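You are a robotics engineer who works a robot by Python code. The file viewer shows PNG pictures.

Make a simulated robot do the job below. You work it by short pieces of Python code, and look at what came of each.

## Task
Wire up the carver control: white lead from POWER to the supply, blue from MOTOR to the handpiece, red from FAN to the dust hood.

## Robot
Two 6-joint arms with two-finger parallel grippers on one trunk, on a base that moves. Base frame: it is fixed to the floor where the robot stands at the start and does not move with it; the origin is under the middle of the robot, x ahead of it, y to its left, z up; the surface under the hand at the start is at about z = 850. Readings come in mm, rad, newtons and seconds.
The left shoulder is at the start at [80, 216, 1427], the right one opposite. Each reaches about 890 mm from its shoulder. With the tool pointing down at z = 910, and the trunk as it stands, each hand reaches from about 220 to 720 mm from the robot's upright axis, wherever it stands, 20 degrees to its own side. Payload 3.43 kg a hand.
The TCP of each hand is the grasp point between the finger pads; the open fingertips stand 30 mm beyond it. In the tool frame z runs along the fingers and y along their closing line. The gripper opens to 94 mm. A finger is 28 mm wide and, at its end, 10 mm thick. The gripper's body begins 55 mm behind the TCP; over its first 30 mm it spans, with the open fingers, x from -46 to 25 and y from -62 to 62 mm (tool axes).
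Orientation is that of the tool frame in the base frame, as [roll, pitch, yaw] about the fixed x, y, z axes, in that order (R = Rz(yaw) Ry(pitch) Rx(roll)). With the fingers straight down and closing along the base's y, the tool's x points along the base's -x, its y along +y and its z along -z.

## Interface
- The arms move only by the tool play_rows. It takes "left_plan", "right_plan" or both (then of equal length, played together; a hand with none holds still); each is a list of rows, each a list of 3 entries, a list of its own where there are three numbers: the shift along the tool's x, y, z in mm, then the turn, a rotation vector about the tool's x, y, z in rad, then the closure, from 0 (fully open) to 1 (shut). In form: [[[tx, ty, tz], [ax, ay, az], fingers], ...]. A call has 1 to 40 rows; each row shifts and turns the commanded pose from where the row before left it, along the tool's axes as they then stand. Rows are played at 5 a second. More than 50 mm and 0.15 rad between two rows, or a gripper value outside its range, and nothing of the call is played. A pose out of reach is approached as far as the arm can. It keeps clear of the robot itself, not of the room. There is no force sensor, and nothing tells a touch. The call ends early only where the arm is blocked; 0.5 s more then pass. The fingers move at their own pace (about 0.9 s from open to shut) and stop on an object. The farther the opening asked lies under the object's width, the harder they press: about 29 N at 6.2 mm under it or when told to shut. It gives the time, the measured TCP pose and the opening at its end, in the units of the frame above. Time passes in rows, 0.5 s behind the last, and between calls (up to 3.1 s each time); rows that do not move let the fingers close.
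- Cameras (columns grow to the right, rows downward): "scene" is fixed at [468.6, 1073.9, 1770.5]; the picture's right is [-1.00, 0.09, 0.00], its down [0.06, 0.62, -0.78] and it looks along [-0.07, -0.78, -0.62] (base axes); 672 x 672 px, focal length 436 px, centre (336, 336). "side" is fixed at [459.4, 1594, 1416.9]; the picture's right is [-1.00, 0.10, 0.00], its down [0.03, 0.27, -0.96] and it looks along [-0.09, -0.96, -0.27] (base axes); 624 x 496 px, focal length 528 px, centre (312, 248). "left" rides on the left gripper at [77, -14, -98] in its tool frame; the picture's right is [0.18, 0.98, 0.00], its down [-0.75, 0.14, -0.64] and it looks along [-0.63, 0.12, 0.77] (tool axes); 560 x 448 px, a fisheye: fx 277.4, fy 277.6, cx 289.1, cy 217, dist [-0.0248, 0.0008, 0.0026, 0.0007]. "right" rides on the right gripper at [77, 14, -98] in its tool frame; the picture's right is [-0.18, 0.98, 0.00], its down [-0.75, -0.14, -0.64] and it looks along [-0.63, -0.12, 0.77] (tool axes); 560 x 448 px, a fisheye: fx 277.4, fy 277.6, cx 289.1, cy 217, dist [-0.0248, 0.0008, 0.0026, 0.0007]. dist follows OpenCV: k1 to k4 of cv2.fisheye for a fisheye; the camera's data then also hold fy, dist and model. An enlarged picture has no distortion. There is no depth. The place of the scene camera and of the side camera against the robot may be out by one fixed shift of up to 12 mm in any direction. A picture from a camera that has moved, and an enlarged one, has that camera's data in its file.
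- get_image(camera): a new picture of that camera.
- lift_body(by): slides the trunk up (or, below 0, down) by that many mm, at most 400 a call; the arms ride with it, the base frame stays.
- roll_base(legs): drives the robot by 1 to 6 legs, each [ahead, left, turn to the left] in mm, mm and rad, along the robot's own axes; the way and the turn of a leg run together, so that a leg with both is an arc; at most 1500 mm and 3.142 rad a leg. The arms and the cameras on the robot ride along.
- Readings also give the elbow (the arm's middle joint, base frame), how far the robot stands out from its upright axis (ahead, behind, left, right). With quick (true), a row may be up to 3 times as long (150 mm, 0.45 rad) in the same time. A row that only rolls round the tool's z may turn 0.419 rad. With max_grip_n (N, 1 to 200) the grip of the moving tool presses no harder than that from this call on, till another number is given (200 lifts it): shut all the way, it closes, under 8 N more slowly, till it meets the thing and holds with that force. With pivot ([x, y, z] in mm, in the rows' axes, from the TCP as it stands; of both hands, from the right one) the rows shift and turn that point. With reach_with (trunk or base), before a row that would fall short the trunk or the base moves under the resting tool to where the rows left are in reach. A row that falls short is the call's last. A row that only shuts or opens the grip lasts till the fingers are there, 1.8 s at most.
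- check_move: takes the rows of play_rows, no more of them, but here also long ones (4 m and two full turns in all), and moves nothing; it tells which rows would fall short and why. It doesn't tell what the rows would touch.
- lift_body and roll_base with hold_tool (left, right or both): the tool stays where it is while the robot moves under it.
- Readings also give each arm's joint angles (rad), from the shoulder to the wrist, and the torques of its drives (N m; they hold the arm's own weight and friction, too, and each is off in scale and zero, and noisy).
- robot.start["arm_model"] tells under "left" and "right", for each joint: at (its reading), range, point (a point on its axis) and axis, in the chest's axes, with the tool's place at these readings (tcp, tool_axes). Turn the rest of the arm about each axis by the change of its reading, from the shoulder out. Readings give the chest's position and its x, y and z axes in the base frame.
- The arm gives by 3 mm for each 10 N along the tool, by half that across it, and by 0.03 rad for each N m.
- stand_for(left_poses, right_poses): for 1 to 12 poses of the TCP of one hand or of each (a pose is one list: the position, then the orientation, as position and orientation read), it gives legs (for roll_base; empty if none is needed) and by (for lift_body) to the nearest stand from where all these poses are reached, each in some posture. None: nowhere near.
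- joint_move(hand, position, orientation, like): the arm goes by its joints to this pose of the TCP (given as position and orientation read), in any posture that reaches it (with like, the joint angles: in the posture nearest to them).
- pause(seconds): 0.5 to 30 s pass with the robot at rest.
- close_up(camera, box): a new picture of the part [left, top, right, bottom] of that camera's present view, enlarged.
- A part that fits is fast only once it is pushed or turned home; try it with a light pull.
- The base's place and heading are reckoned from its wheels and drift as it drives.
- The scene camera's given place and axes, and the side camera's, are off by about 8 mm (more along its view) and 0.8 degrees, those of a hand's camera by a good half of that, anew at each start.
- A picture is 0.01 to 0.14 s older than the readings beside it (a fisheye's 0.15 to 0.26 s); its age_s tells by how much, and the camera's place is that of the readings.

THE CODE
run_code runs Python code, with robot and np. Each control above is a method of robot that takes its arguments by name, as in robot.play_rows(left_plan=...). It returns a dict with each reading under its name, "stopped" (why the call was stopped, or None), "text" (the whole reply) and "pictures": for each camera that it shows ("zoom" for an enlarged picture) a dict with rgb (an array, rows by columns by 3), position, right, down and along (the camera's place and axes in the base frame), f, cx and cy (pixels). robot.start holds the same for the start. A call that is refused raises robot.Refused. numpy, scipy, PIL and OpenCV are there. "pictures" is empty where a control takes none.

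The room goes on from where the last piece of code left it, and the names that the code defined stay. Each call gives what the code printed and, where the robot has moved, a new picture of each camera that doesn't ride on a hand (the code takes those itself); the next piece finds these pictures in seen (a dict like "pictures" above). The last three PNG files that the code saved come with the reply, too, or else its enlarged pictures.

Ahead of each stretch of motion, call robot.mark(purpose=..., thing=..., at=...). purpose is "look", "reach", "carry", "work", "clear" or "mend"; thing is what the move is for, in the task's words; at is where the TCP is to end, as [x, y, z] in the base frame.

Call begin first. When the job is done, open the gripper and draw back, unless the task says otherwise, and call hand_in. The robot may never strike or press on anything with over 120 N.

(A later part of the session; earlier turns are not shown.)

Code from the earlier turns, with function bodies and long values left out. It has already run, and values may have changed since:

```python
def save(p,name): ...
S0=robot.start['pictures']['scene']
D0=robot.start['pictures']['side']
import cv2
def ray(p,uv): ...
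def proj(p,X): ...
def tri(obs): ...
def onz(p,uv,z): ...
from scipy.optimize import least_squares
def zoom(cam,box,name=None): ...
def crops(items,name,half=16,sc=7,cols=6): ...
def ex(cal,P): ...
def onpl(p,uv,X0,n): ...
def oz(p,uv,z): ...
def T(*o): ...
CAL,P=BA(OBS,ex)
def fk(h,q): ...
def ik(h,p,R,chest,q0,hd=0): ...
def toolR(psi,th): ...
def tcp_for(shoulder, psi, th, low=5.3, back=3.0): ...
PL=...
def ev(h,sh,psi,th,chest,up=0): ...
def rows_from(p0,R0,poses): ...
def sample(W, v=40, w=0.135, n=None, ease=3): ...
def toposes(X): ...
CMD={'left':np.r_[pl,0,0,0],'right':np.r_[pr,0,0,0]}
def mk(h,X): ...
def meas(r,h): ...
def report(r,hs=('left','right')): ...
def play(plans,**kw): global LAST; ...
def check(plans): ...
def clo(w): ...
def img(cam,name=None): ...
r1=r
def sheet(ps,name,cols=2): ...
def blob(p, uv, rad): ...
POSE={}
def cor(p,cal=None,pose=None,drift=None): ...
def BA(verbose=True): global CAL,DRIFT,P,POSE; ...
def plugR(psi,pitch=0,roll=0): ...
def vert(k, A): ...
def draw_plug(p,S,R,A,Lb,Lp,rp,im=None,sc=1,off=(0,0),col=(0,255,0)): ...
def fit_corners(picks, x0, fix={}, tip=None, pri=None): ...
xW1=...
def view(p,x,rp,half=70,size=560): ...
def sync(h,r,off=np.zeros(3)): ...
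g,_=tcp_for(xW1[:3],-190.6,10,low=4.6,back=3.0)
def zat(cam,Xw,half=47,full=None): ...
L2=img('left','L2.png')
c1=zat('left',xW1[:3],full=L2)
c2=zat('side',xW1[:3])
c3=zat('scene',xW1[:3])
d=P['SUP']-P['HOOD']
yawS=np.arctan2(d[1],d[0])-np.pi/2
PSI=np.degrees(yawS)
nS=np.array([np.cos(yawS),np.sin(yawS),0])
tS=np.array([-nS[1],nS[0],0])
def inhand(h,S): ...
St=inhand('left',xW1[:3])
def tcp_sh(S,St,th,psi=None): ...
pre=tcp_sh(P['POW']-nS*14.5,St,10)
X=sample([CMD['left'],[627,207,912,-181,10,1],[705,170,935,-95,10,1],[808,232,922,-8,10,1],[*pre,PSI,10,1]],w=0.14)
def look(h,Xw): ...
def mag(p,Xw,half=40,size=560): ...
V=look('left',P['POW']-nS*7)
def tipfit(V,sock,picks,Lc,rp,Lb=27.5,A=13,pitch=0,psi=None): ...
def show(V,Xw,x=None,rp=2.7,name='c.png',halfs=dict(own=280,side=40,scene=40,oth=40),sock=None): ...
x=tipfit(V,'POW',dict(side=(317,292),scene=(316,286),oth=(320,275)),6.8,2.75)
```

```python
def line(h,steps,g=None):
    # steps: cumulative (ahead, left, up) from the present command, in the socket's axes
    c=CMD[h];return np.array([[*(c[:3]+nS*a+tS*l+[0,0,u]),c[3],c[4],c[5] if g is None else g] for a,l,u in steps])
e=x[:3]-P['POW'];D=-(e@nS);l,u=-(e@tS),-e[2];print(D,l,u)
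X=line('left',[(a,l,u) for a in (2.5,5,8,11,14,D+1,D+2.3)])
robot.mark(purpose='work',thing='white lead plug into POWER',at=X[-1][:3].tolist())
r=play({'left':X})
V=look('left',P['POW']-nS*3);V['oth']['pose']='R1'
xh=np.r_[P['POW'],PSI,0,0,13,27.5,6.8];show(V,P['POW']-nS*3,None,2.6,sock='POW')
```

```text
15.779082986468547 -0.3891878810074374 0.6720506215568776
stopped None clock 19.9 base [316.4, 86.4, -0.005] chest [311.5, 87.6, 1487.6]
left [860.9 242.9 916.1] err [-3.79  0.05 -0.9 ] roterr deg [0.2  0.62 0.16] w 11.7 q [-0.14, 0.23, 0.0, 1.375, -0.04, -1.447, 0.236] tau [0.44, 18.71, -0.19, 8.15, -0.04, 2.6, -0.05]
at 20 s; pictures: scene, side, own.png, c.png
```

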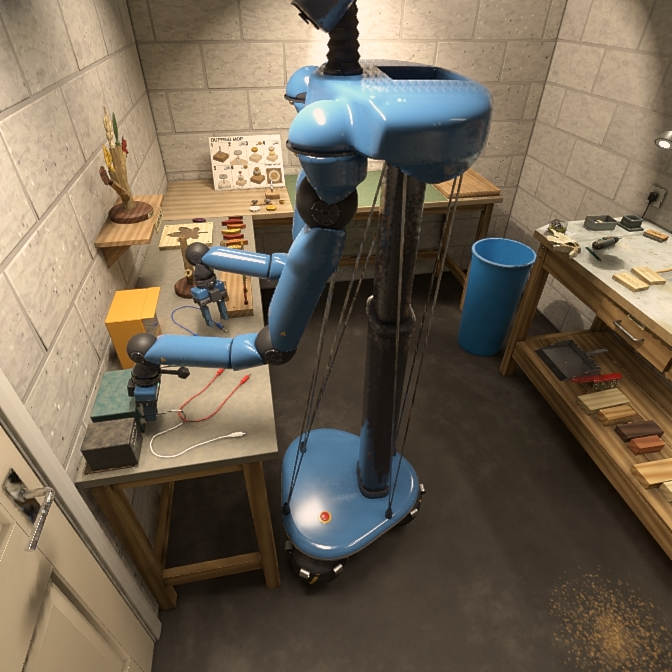

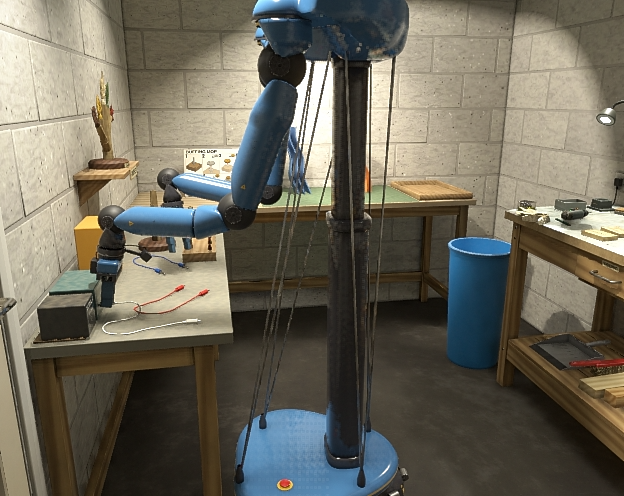

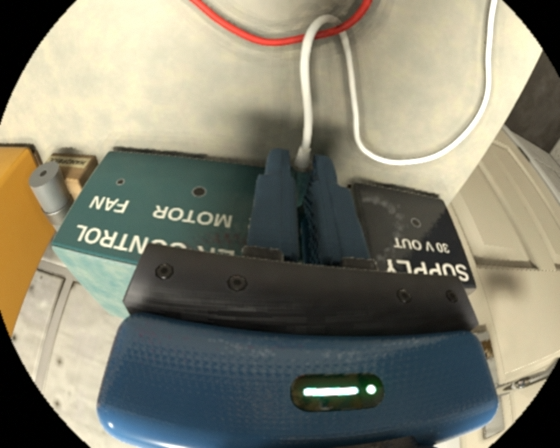

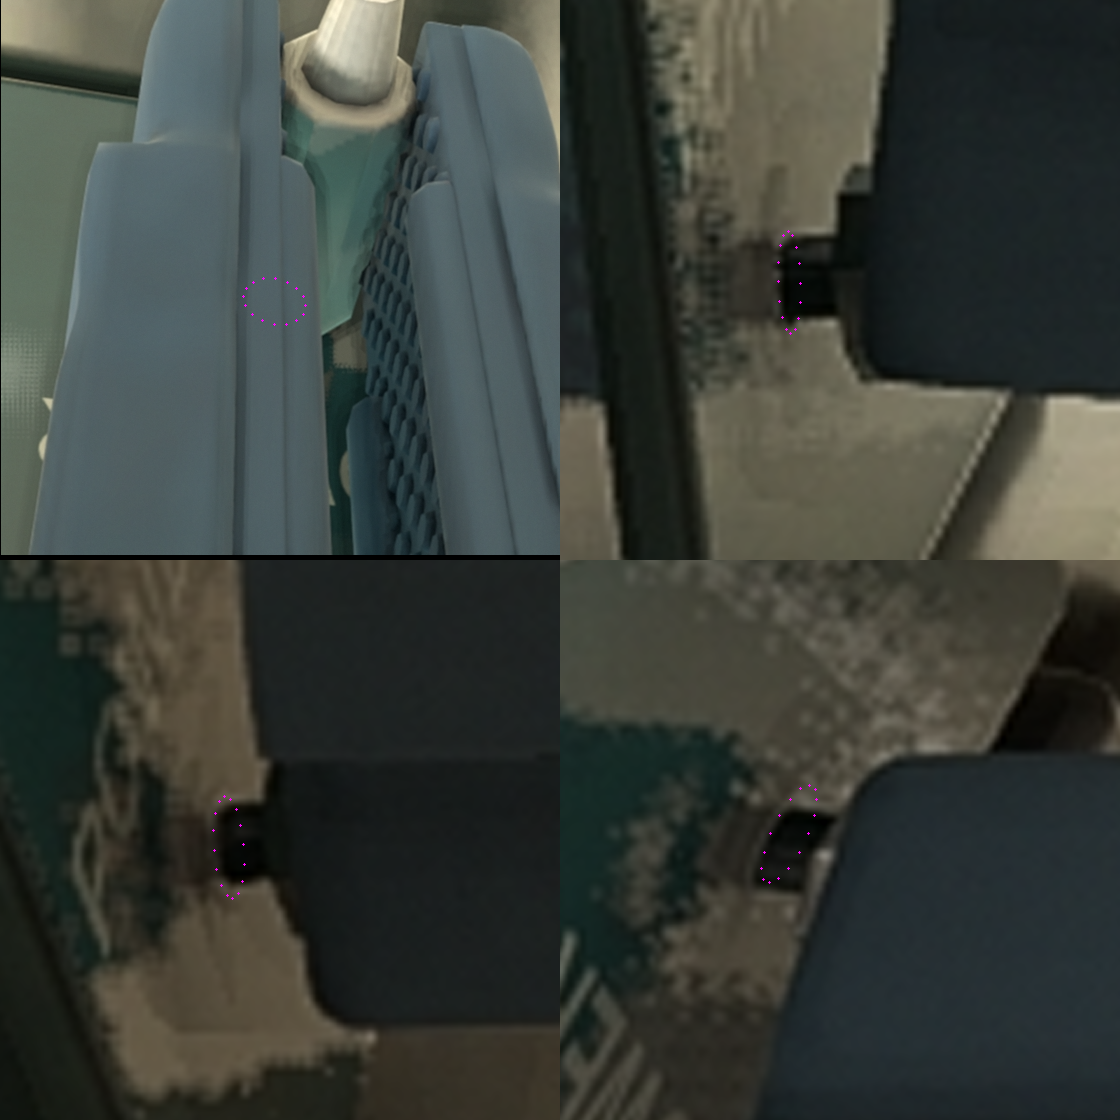

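```python
X=line('left',[(a,0,0) for a in (3,6,8.5)])
robot.mark(purpose='work',thing='white lead plug into POWER',at=X[-1][:3].tolist())
r=play({'left':X})
V=look('left',P['POW']-nS*3);V['oth']['pose']='R1'
show(V,P['POW']-nS*3,None,2.6,sock='POW')
```

```text
stopped None clock 20.8 base [316.5, 86.4, -0.005] chest [312.6, 86.4, 1487.8]
left [865.4 242.8 915.1] err [-7.76 -0.81 -1.9 ] roterr deg [0.11 1.02 0.1 ] w 11.7 q [-0.136, 0.251, 0.0, 1.344, -0.038, -1.445, 0.232] tau [0.95, 22.99, -0.14, 9.69, -0.52, 4.16, -0.01]
at 21 s; pictures: scene, side, own.png, c.png
```

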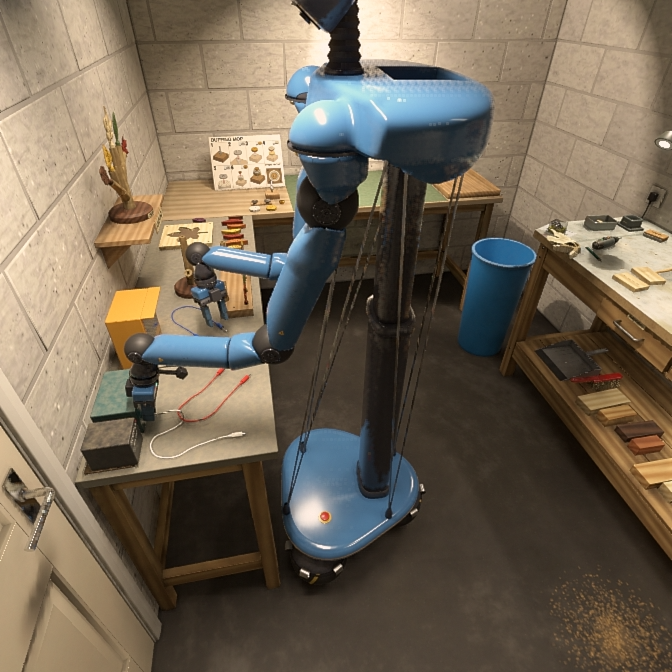

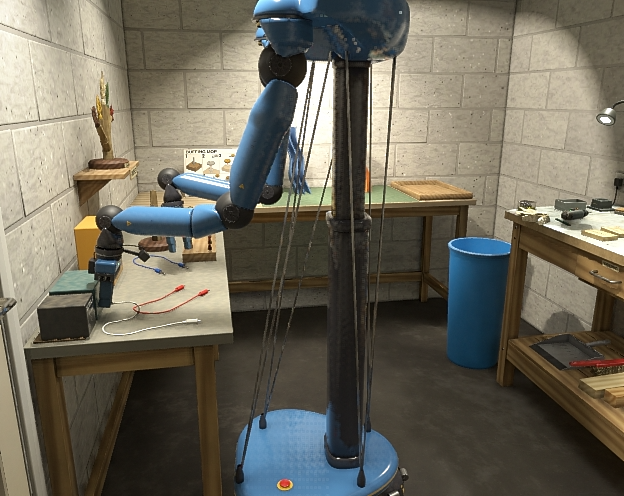

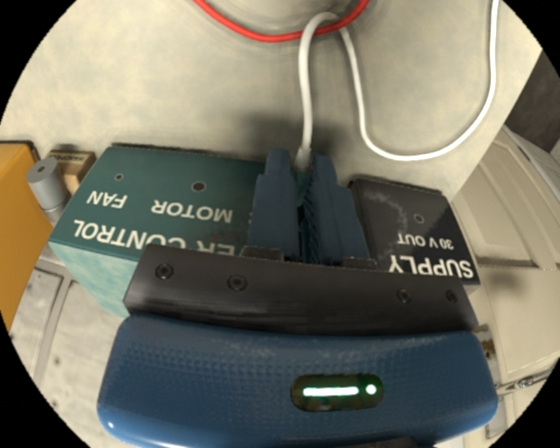

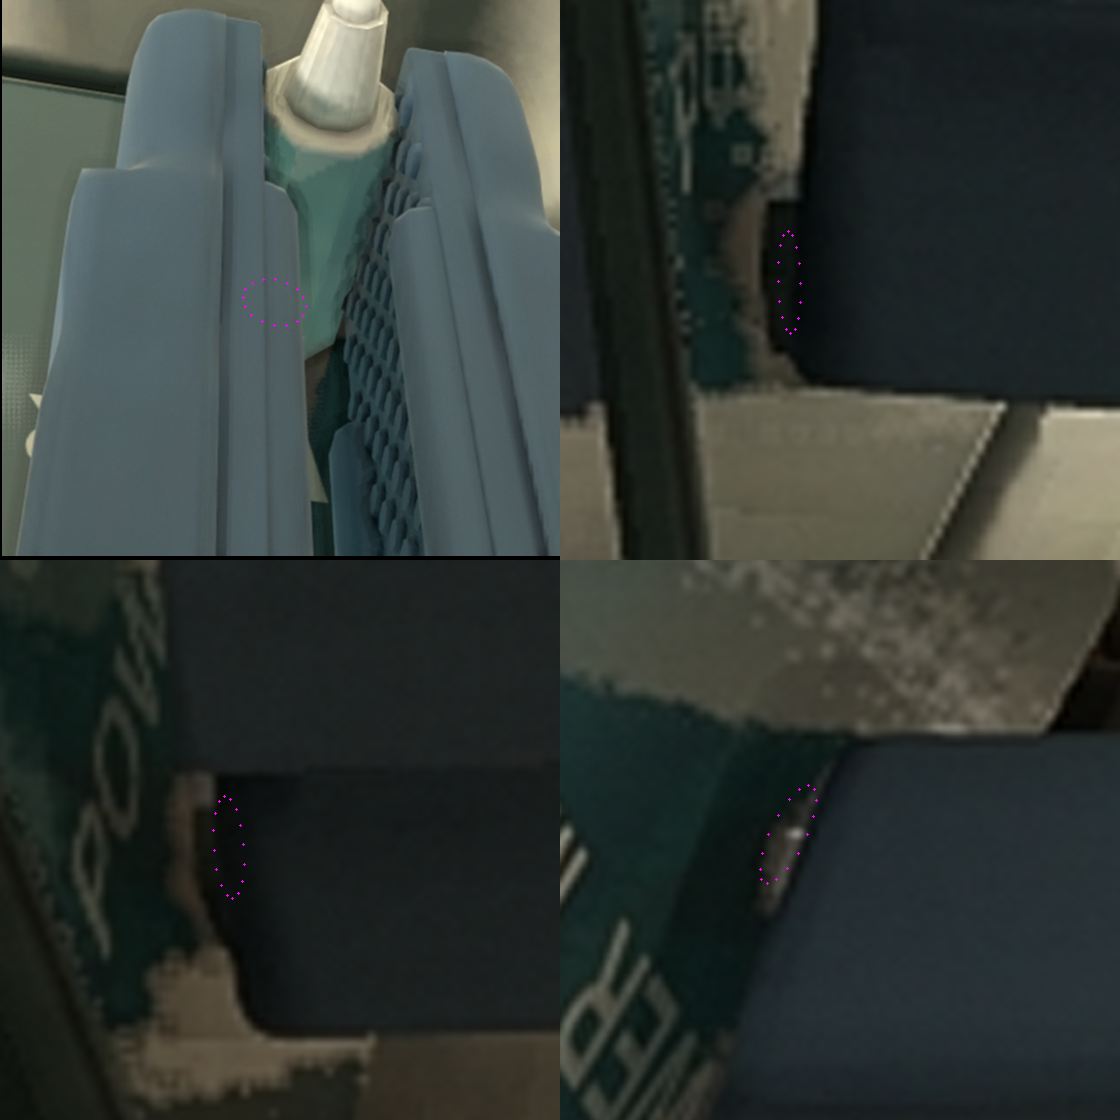

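```python
show(V,P['POW']-nS*3,xh,2.6,sock='POW',name='c0.png')
X=line('left',[(a,0,0) for a in (-5,-10,-13.3)])
robot.mark(purpose='work',thing='white lead plug, light pull at POWER',at=X[-1][:3].tolist())
r=play({'left':X})
V=look('left',P['POW']-nS*3);V['oth']['pose']='R1'
show(V,P['POW']-nS*3,xh,2.6,sock='POW')
```

```text
stopped None clock 21.5 base [311.8, 87.4, -0.002] chest [316.6, 87.3, 1488.5]
left [864.9 242.7 914.7] err [ 4.99  0.28 -2.3 ] roterr deg [ 0.1  -0.08  0.19] w 11.7 q [-0.141, 0.223, 0.0, 1.386, -0.044, -1.438, 0.239] tau [-2.68, 12.01, -0.13, 6.65, 0.71, -0.28, 0.01]
at 22 s; pictures: scene, side, c0.png, own.png, c.png
```

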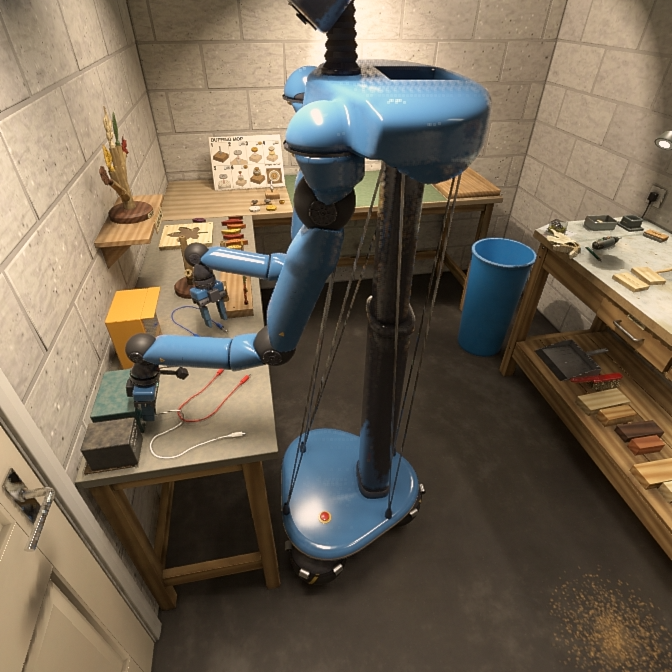

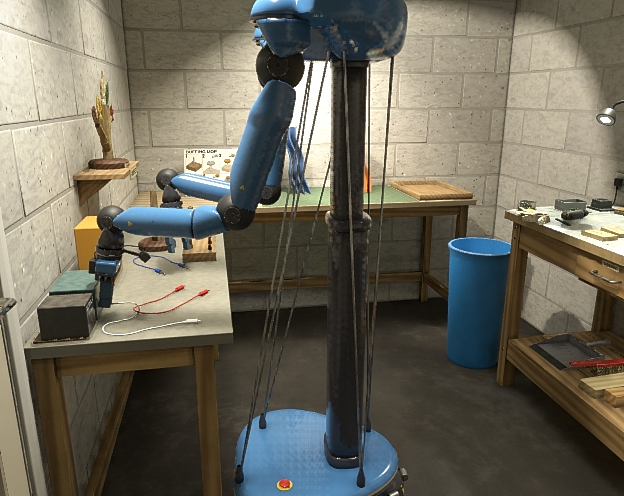

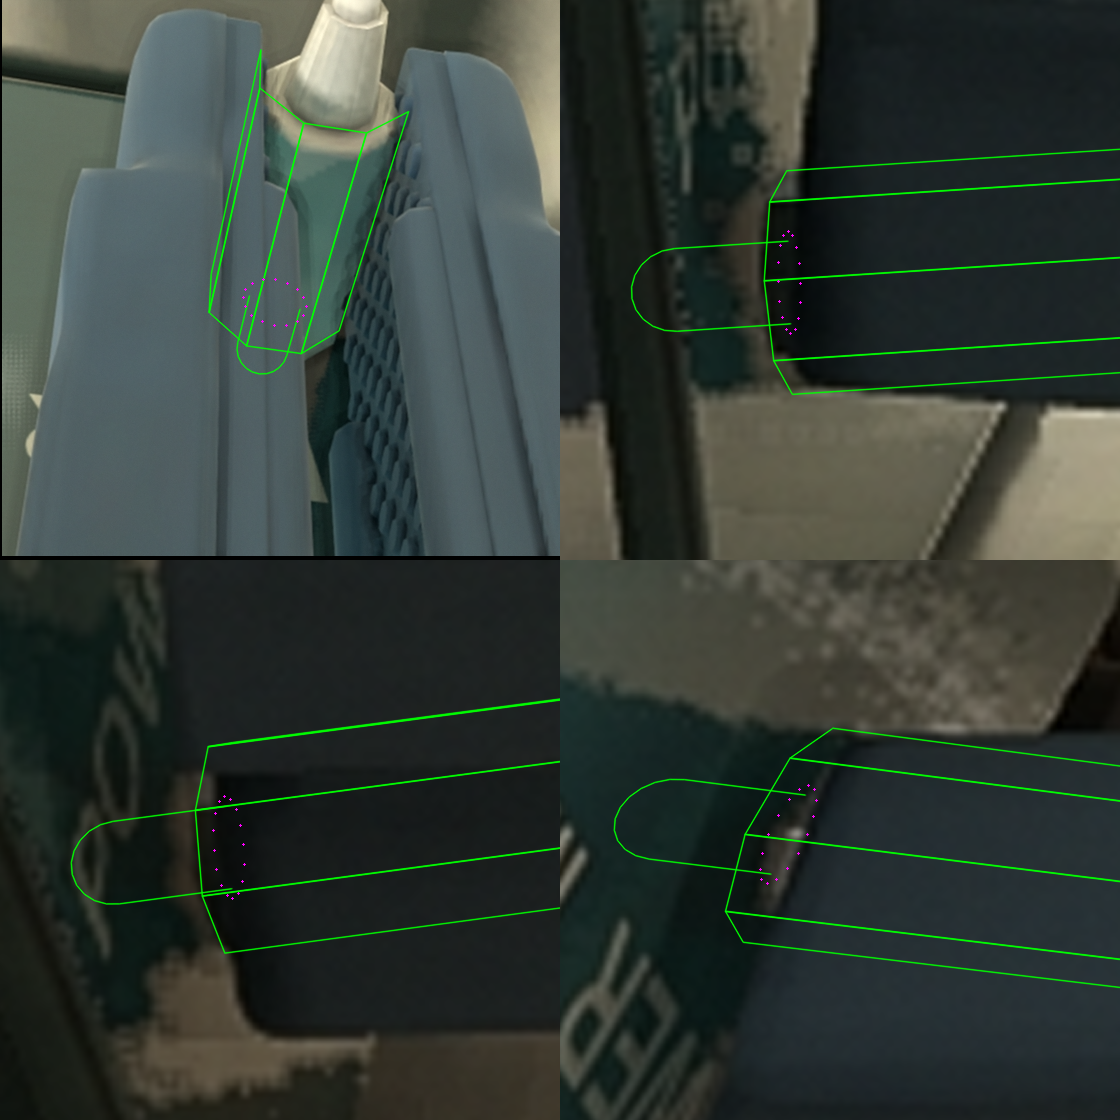

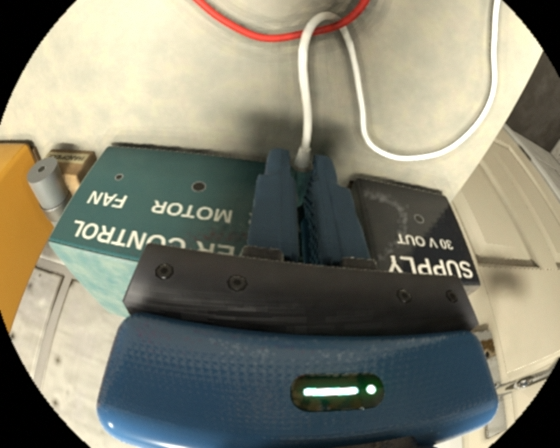

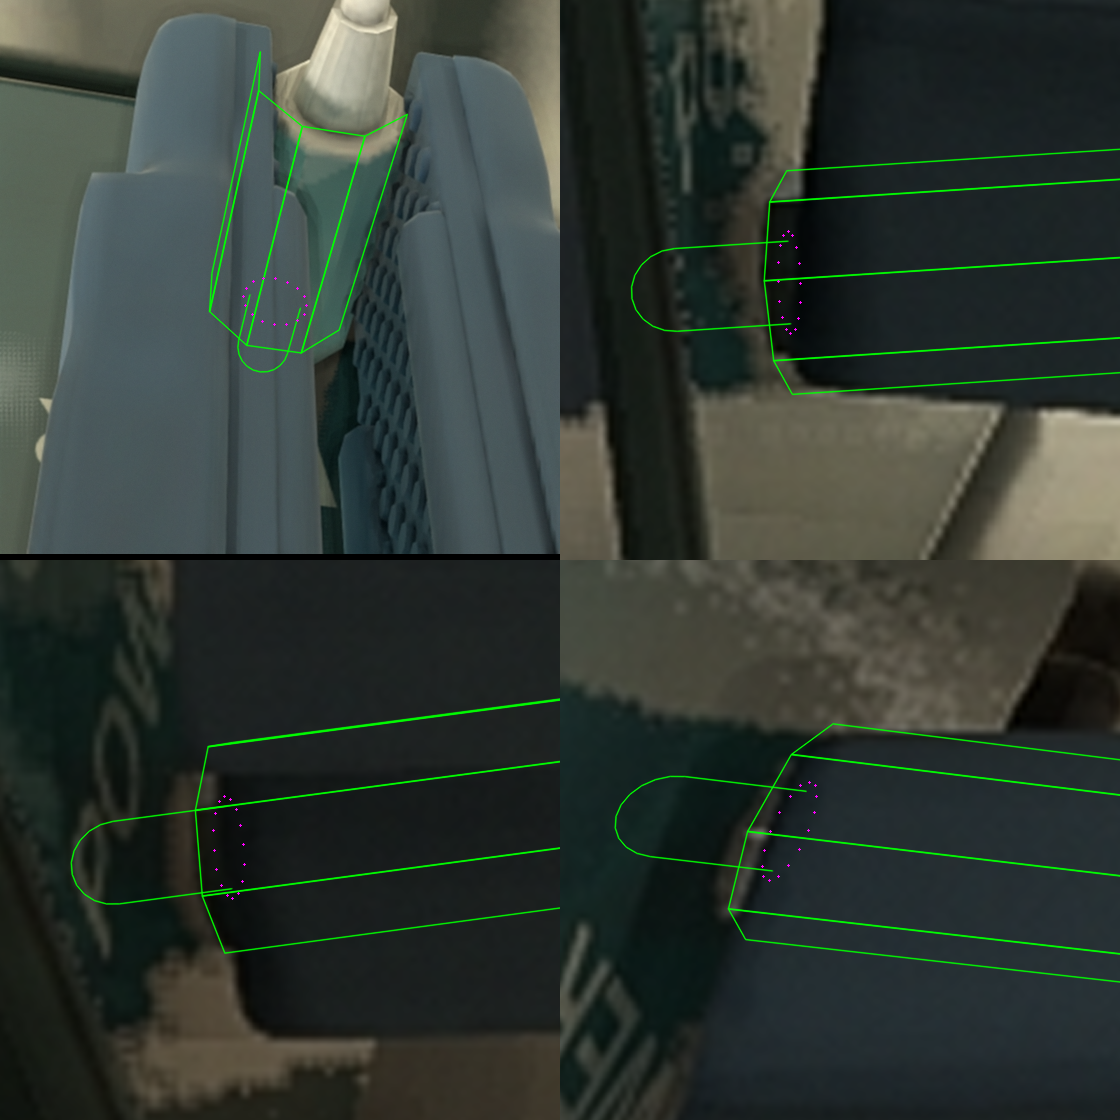

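```python
w1=zoom('scene',[145,362,257,474],'w1.png');w2=zoom('side',[100,270,214,361],'w2.png')
```

```text
at 22 s; pictures: w1.png, w2.png
```

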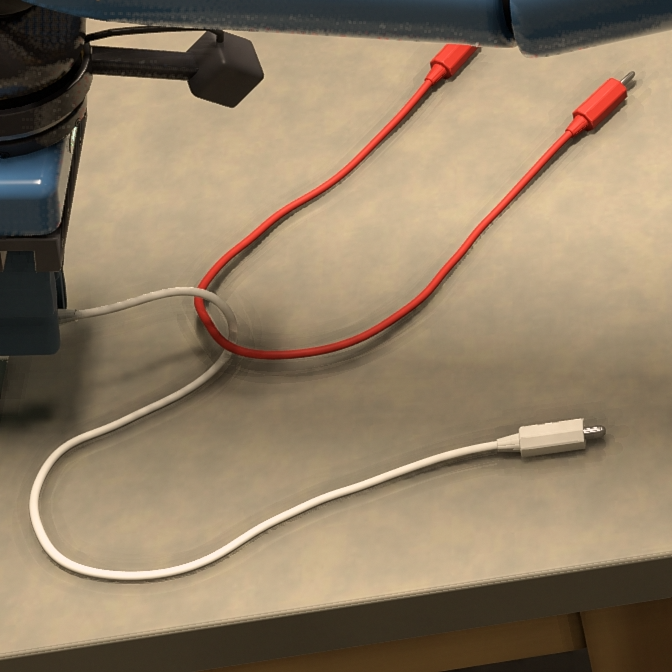

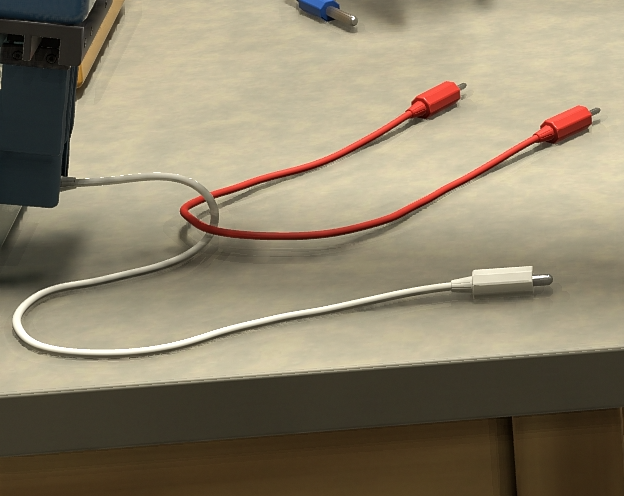

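```python
tip=T((w1,(599,432)),(w2,(546,280)));bk=T((w1,(521,442)),(w2,(473,283)));tl=T((w1,(499,445)),(w2,(452,286)))
print(tip,bk,tl)
tip=oz(w1,(599,432),855.3);bk=oz(w1,(521,442),855.3);d=tip-bk;print(tip,bk,np.degrees(np.arctan2(d[1],d[0])))
print('white',[oz(w1,uv,851)[:2].round() for uv in[(499,445),(400,472),(250,533),(140,576),(60,558),(35,505),(70,445),(160,405),(225,355)]])
xW2=np.r_[tip-d/np.linalg.norm(d)*6.8,np.degrees(np.arctan2(d[1],d[0]))%360,0,0,13,27.5,6.8]
sheet([view(w1,xW2,2.6),view(w2,xW2,2.6)],'c.png')
for chest in([316,87,1488],[316,50,1488],[330,30,1488],[345,30,1488],[345,45,1488]):
    chest=np.array(chest,float);print(chest)
    for psi in(xW2[3],xW2[3]-5):
        print('  ',psi,ev('left',xW2[:3],psi,10,chest),ev('left',xW2[:3],psi,10,chest,45)[2])
    print('  MOT',ev('right',P['MOT']+nS*10,5.2,10,chest),'B1',ev('right',PL['B1'][0],130,27,chest)[2])
```

```text
(array([615.34, 301.37, 854.99]), array([0.16, 0.16])) (array([649.04, 304.83, 856.36]), array([0.13, 0.13])) (array([658.89, 304.52, 855.09]), array([0.05, 0.05]))
[615.44 301.64 855.3 ] [649.38 303.95 855.3 ] -176.1004087592671
white [array([660., 301.]), array([702., 312.]), array([762., 339.]), array([804., 357.]), array([840., 344.]), array([856., 315.]), array([848., 283.]), array([813., 264.]), array([789., 237.])]
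[ 316.   87. 1488.]
   183.8995912407329 (array([ 0.01, -0.19,  0.  ,  1.75,  0.01, -1.73,  3.2 ]), np.float64(3.348034254293999e-13), np.float64(-0.19659502933205353)) -0.19803882982110688
   178.8995912407329 (array([-0.01, -0.19,  0.  ,  1.75, -0.  , -1.73,  3.13]), np.float64(5.36439761404397e-13), np.float64(-0.1261386436697176)) -0.12579152390174242
  MOT (array([-0.62,  0.62,  0.  ,  0.76, -0.09, -1.23,  0.55]), np.float64(2.1560433397277685e-13), np.float64(0.7266083339961833)) B1 0.16626727022094423
[ 316.   50. 1488.]
   183.8995912407329 (array([ 0.14, -0.18,  0.  ,  1.74, -0.01, -1.73,  3.07]), np.float64(3.1629127512825797e-13), np.float64(-0.0655967075559194)) -0.0637113621508818
   178.8995912407329 (array([ 0.12, -0.19,  0.  ,  1.74, -0.03, -1.73,  3.  ]), np.float64(6.04237330647696e-13), np.float64(0.005100003031650591)) 0.0087711640198882
  MOT (array([-0.67,  0.76,  0.  ,  0.5 , -0.11, -1.11,  0.62]), np.float64(2.72821899560856e-13), np.float64(0.46103484920107624)) B1 0.1748905073884479
[ 330.   30. 1488.]
   183.8995912407329 (array([ 0.22, -0.21,  0.  ,  1.77, -0.03, -1.73,  2.99]), np.float64(2.51974431173282e-13), np.float64(0.014080890643622723)) 0.017966496518626585
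   178.8995912407329 (array([ 0.2 , -0.21,  0.  ,  1.77, -0.04, -1.72,  2.92]), np.float64(2.693178762787754e-13), np.float64(0.08423295612453519)) 0.08986034992947145
  MOT (array([-0.71,  0.78,  0.  ,  0.46, -0.11, -1.1 ,  0.67]), np.float64(1.660641144858473e-13), np.float64(0.42416532513790667)) B1 0.16825238934073217
[ 345.   30. 1488.]
   183.8995912407329 (array([ 0.23, -0.25,  0.  ,  1.8 , -0.03, -1.72,  2.98]), np.float64(6.410853848554142e-13), np.float64(0.026544953689204842)) 0.03072122314743364
   178.8995912407329 (array([ 0.21, -0.25,  0.  ,  1.8 , -0.04, -1.72,  2.91]), np.float64(4.819136006364407e-13), np.float64(0.09564213684364864)) 0.1015205577543945
  MOT (array([-0.73,  0.69,  0.  ,  0.63, -0.11, -1.18,  0.67]), np.float64(4.1181079018502664e-13), np.float64(0.5943065861793841)) B1 0.15465130213353406
[ 345.   45. 1488.]
   183.8995912407329 (array([ 0.18, -0.26,  0.  ,  1.81, -0.02, -1.72,  3.03]), np.float64(1.7205513183934826e-13), np.float64(-0.030475519493477154)) -0.027725952679634513
   178.8995912407329 (array([ 0.16, -0.26,  0.  ,  1.81, -0.03, -1.72,  2.96]), np.float64(2.0953779873037184e-13), np.float64(0.038246965102004093)) 0.0427080326200584
  MOT (array([-0.71,  0.63,  0.  ,  0.73, -0.11, -1.23,  0.65]), np.float64(1.8146466229593487e-13), np.float64(0.6991308356576775)) B1 0.14683478294107255
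at 22 s; pictures: c.png
```

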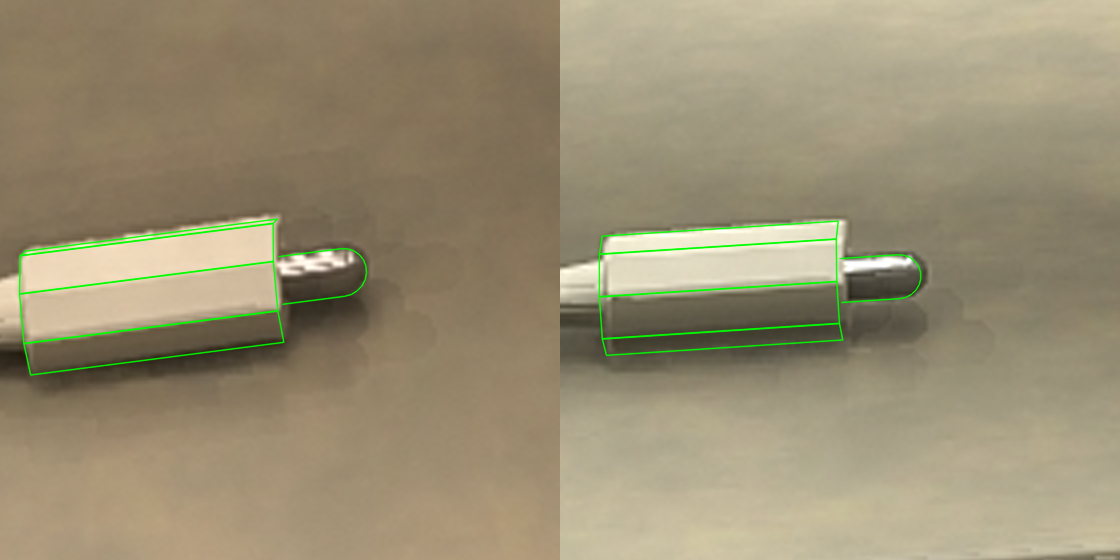

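```python
DB=np.array([15,-57,0.])
gW2,_=tcp_for(xW2[:3],182.5,10,low=4.6);hov=gW2+[4,0,45]
c=CMD['left'].copy()
X0=line('left',[(2,0,0),(2,0,0)],g=clo(30));X0=X0[:2]
robot.mark(purpose='clear',thing='white lead plug at POWER',at=(c[:3]-nS*12+[0,0,32]).tolist())
X1=sample([X0[-1],[*(c[:3]-nS*6+[0,0,22]),PSI,10,clo(30)],[*(c[:3]-nS*45+[0,8,38]),25,10,clo(36)],[730,320,948,100,10,clo(42)],[*(hov-DB),182.5,10,clo(42)]],w=0.14)
print(len(X1));check({'left':np.vstack([X0,X1])})
r=play({'left':np.vstack([X0,X1[:3]])}) if False else None
```

```text
26
every row is in reach
at 22 s; pictures: scene, side
```

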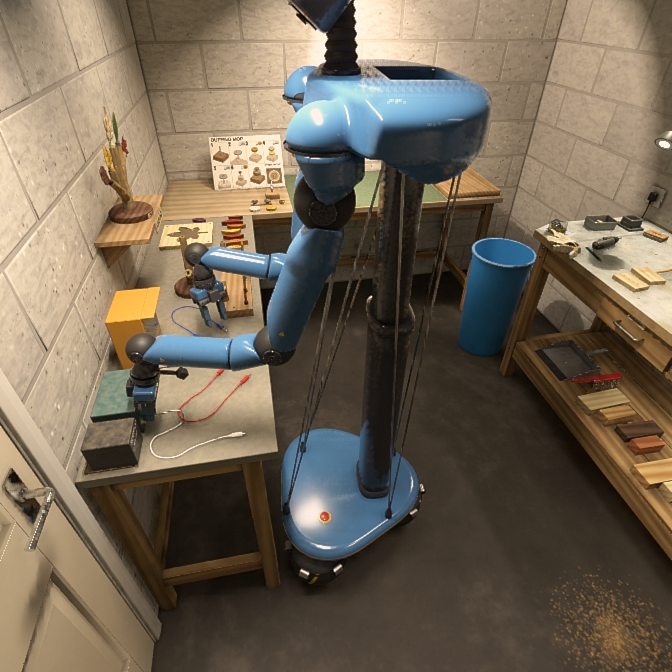

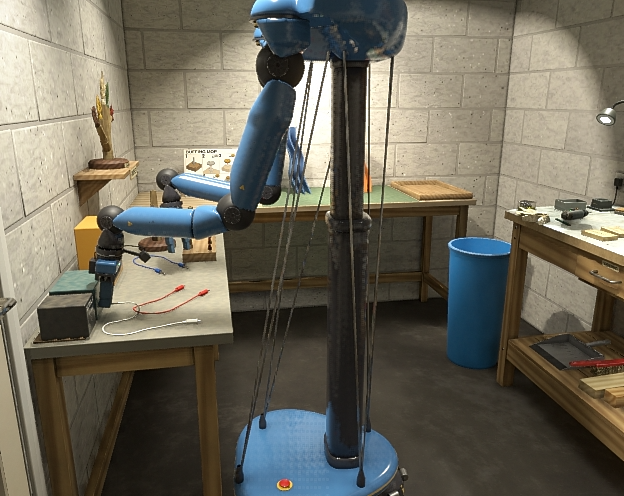

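```python
def release(h,fwd,thing,w=30,up=26,back=8):
    c=CMD[h].copy();a=np.r_[c[:3]+nS*fwd,c[3:]];b=a.copy();b[5]=clo(w)
    X=np.vstack([a,b,sample([b,[*(b[:3]-nS*back+[0,0,up]),*b[3:]]],v=16,ease=1)])
    robot.mark(purpose='clear',thing=thing,at=X[-1][:3].tolist());return play({h:X})
r=release('left',2,'white lead plug at POWER')
X1=sample([CMD['left'],[*(c[:3]-nS*55+[0,12,38]),28,10,clo(36)],[730,320,948,100,10,clo(42)],[*(hov-DB),182.5,10,clo(42)]],w=0.14)
robot.mark(purpose='reach',thing='white lead, other plug',at=hov.tolist())
r=play({'left':X1})
r=robot.roll_base(legs=[[15,-57,0.0]])
for h in CMD: CMD[h][:3]+=DB
report(r);r2=r
L3=img('left','L3.png');R3=img('right','R3.png')
d1=zat('left',xW2[:3]-plugR(184)[:,0]*10,full=L3);d2=zat('side',xW2[:3]);d3=zat('scene',xW2[:3]);d4=zat('side',P['POW']);d5=zat('right',P['MOT'],full=R3)
sheet([draw_plug(d1,xW2[:3],plugR(*xW2[3:6]),13,27.5,9.4,2.6),view(d2,xW2,2.6),view(d3,xW2,2.6),view(d4,xh,2.6),d5,d1],'c.png',3)
```

```text
stopped None clock 23.4 base [311.3, 87.3, -0.002] chest [315.1, 85.6, 1486.6]
left [855.6 240.2 940.8] err [ 1.67 -1.68 -2.2 ] roterr deg [-0.14 -0.04 -0.08] w 29.9 q [-0.145, 0.201, 0.0, 1.494, -0.037, -1.522, 0.236] tau [-0.46, 12.81, -0.04, 6.58, -0.12, 0.03, 0.03]
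stopped None clock 28.9 base [311.3, 87.3, -0.002] chest [315.0, 85.5, 1486.6]
left [636.  359.9 925.4] err [ 2.8  -0.16 -2.28] roterr deg [-0.15  0.02  0.1 ] w 41.0 q [0.222, -0.206, 0.0, 1.899, -0.028, -1.868, 2.962] tau [-0.66, 4.34, -0.14, 6.09, -0.17, -0.38, 0.08]
stopped None clock 30.4 base [332.3, 27.5, 0.001] chest [332.6, 19.9, 1487.9]
left [650.9 297.2 926.7] err [ 2.7  -5.86 -0.98] roterr deg [0.2  0.04 0.04] w 41.0 q [0.22, -0.208, 0.0, 1.904, -0.03, -1.868, 2.964] tau [-0.47, 4.85, -0.06, 6.35, -0.31, -0.33, 0.14]
right [ 742.8 -179.4  959.3] err [ 0.94 -6.94 -0.81] roterr deg [ 0.64 -0.1   0.11] w 45.9 q [0.038, -0.002, 0.0, 1.803, 0.143, -1.911, -2.269] tau [-1.84, 8.19, -1.69, 8.8, 0.27, -0.48, 0.06]
at 30 s; pictures: scene, side, L3.png, R3.png, c.png
```

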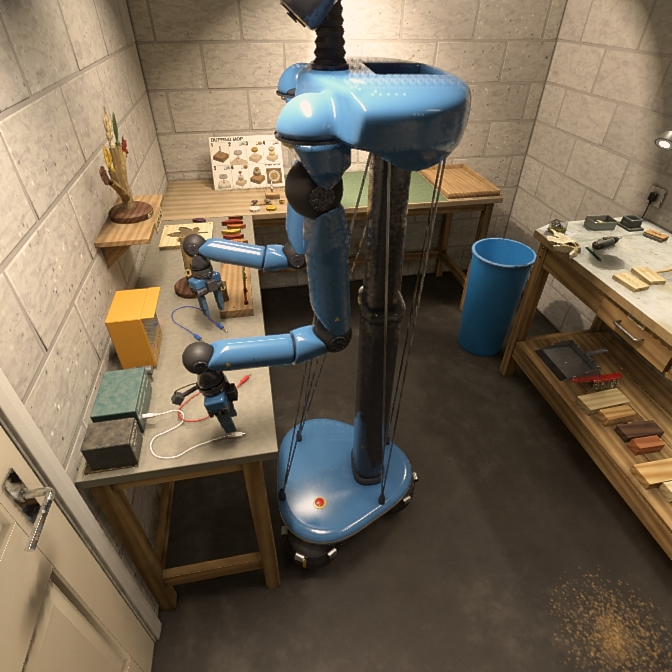

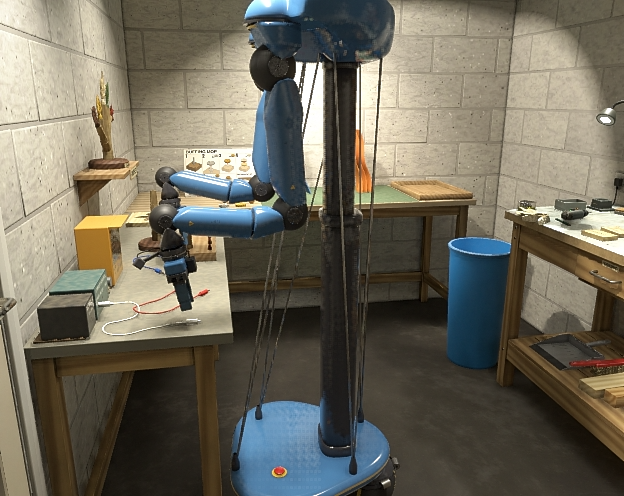

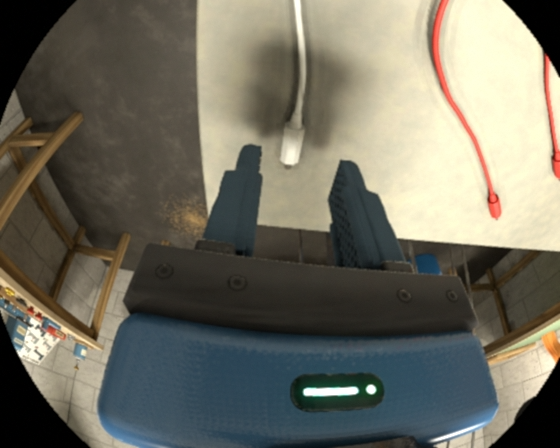

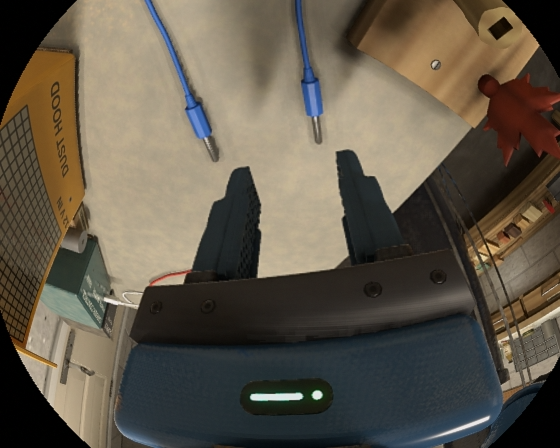

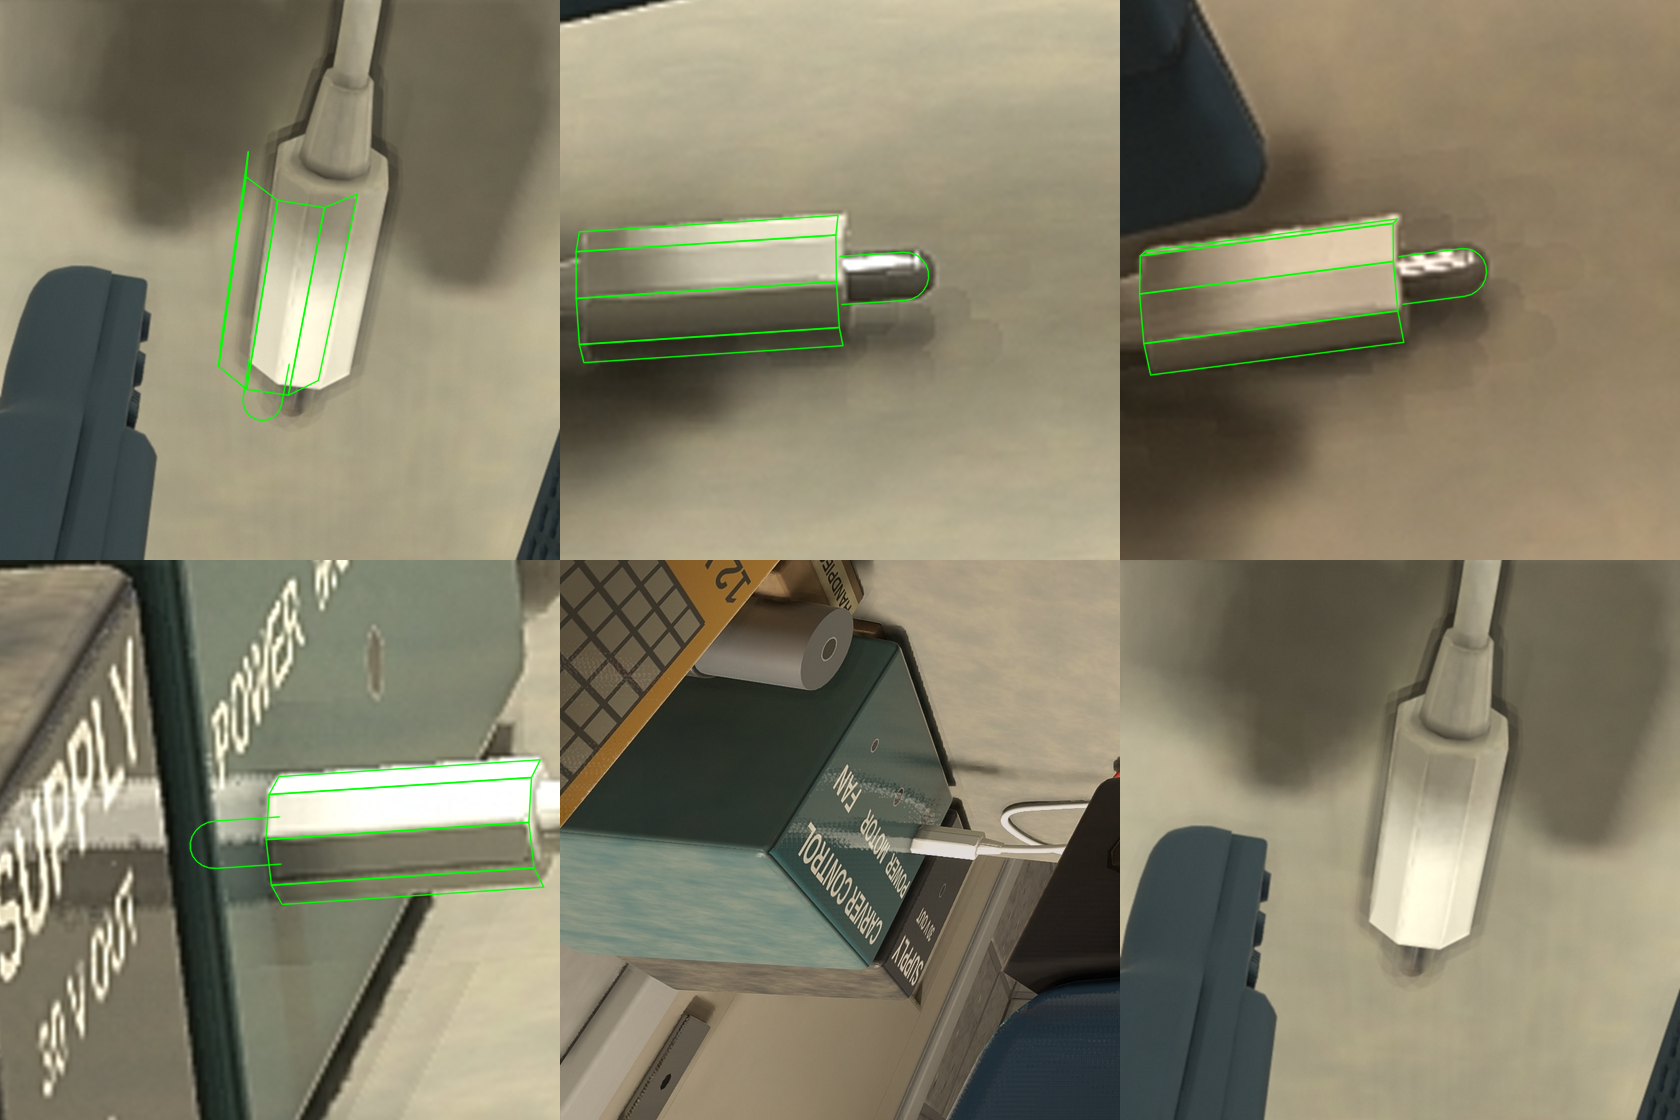

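```python
def resect(key,obs,st=(5,5,1.),sr=(.002,.002,.004)):
    for p,X,uv in obs: p['pose']=key
    def f(x):
        r=list(x/np.r_[st,sr])
        for p,X,uv in obs: r+=list((proj(cor(p,pose={key:x}),X)-uv)/p.get('sig',.5))
        return np.array(r)
    s=least_squares(f,np.zeros(6),x_scale='jac',loss='soft_l1');POSE[key]=s.x
    print(key,s.x[:3],np.degrees(s.x[3:]),'res',np.linalg.norm(s.fun[6:].reshape(-1,2),axis=1))
e1=zat('right',P['HOOD'],full=R3);e2=zat('right',P['B2tip'],full=R3);e3=zat('right',P['B1tip'],full=R3)
xW2[:3]+=[-.3,0,0];R_=plugR(*xW2[3:6]);d1['sig']=2
resect('L3',[(d1,xW2[:3]+R_@vert(k,13)-R_[:,0]*27.5*e,uv) for k,e,uv in[(2,0,(279,385)),(1,0,(320,389)),(3,0,(250,360)),(0,0,(350,374)),(0,1,(389,185))]]+[(d1,xW2[:3]+R_[:,0]*6.8,(291,397))])
sync('left',r2,POSE['L3'][:3]);CMD['left'][2]=hov[2];print(CMD['left'])
g,_=tcp_for(xW2[:3],183,10,low=4.6,back=3.3);print(g)
X=sample([CMD['left'],[*g,183,10,clo(30)]],v=22)
X=np.vstack([X,X[-1],np.r_[X[-1][:5],1]])
check({'left':X})
sheet([draw_plug(d1,xW2[:3],plugR(*xW2[3:6]),13,27.5,9.4,2.6),e1,e2,e3],'c.png')
```

```text
L3 [-2.19  3.42 -0.09] [-0.   -0.01 -0.13] res [1.01 0.27 0.44 0.42 1.56 1.11]
[648.71 300.62 927.68 182.54  10.     0.55]
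[644.2  303.27 882.68]
every row is in reach
at 30 s; pictures: scene, side, c.png
```

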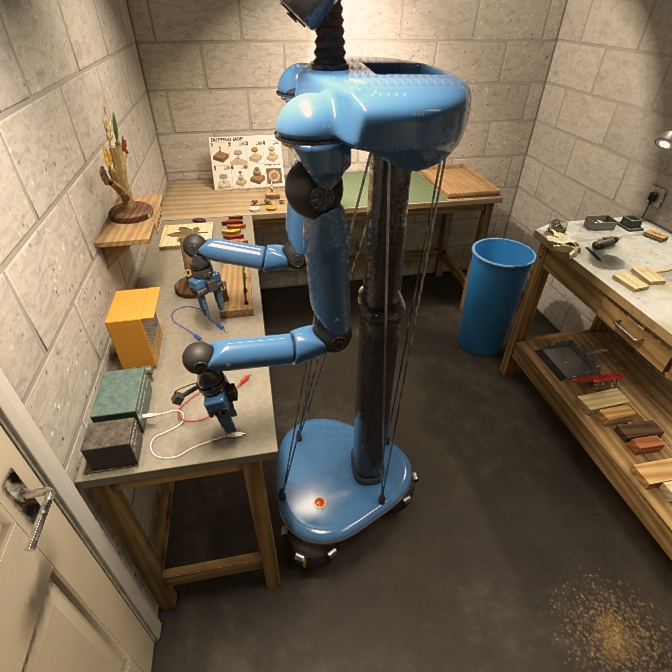

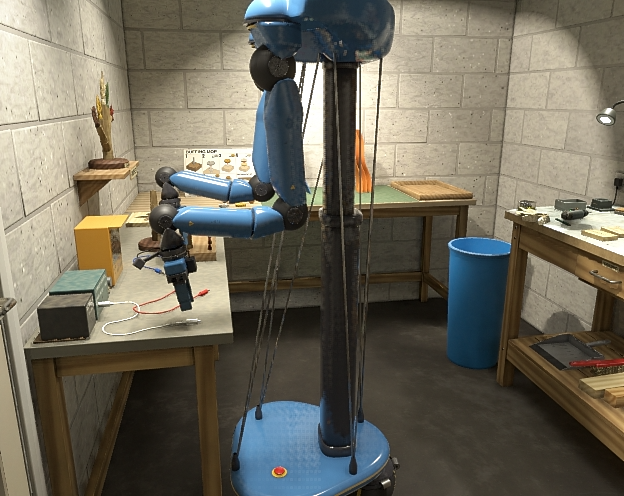

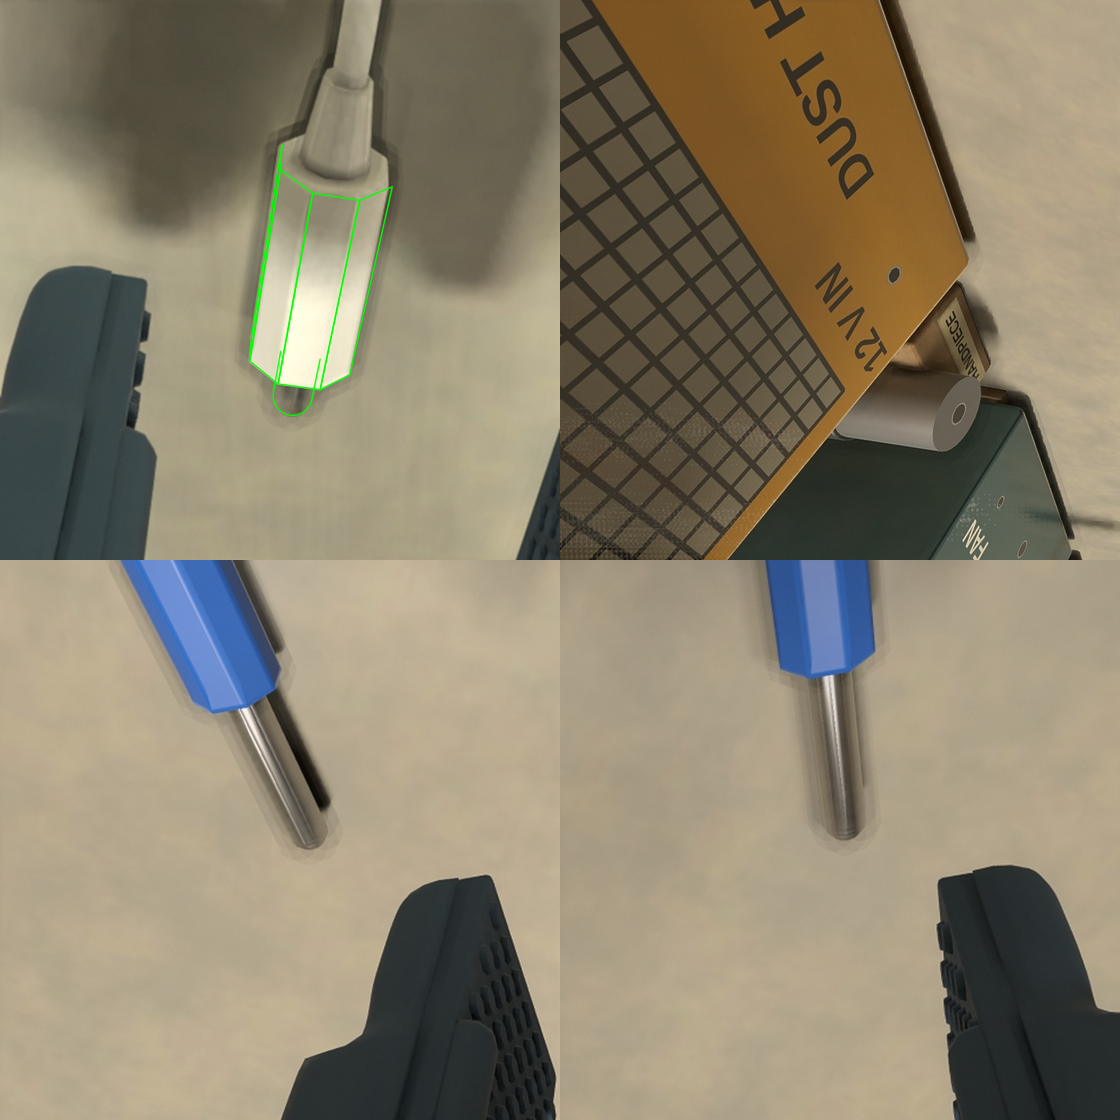

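```python
e2['sig']=3;e3['sig']=3
resect('R3',[(e1,P['HOOD'],blob(e1,(334.5,275),11)),(e1,P['HP'],blob(e1,(399,413),14)),(d5,P['HP'],blob(d5,(269,89),15)),(d5,P['FAN'],blob(d5,(315,185),9)),(d5,P['SUP'],blob(d5,(382,330),9)),(e2,P['B2tip'],(309,273)),(e3,P['B1tip'],(283,261))])
robot.mark(purpose='reach',thing='white lead, other plug',at=g.tolist())
r=play({'left':X})
L4=img('left');c1=zat('left',xW2[:3],full=L4);c2=zat('side',xW2[:3]);c3=zat('scene',xW2[:3]);c4=zoom('scene',[135,362,247,474])
sheet([c1,view(c2,xW2,2.6),view(c3,xW2,2.6),cv2.resize(c4['rgb'],(560,560))],'c.png',2)
```

```text
R3 [-2.02  8.39  1.42] [-0.51 -0.08 -0.08] res [0.66 0.17 0.21 0.09 1.4  0.65 0.85]
stopped None clock 32.7 base [332.2, 27.5, 0.001] chest [330.3, 28.0, 1488.3]
left [645.4 304.2 882.8] err [1.2  0.93 0.12] roterr deg [-0.16  0.19  0.23] w 11.7 q [0.234, -0.208, 0.0, 1.763, -0.03, -1.731, 2.962] tau [-0.18, 4.12, 0.0, 5.68, 0.12, -0.2, 0.0]
at 33 s; pictures: scene, side, c.png
```

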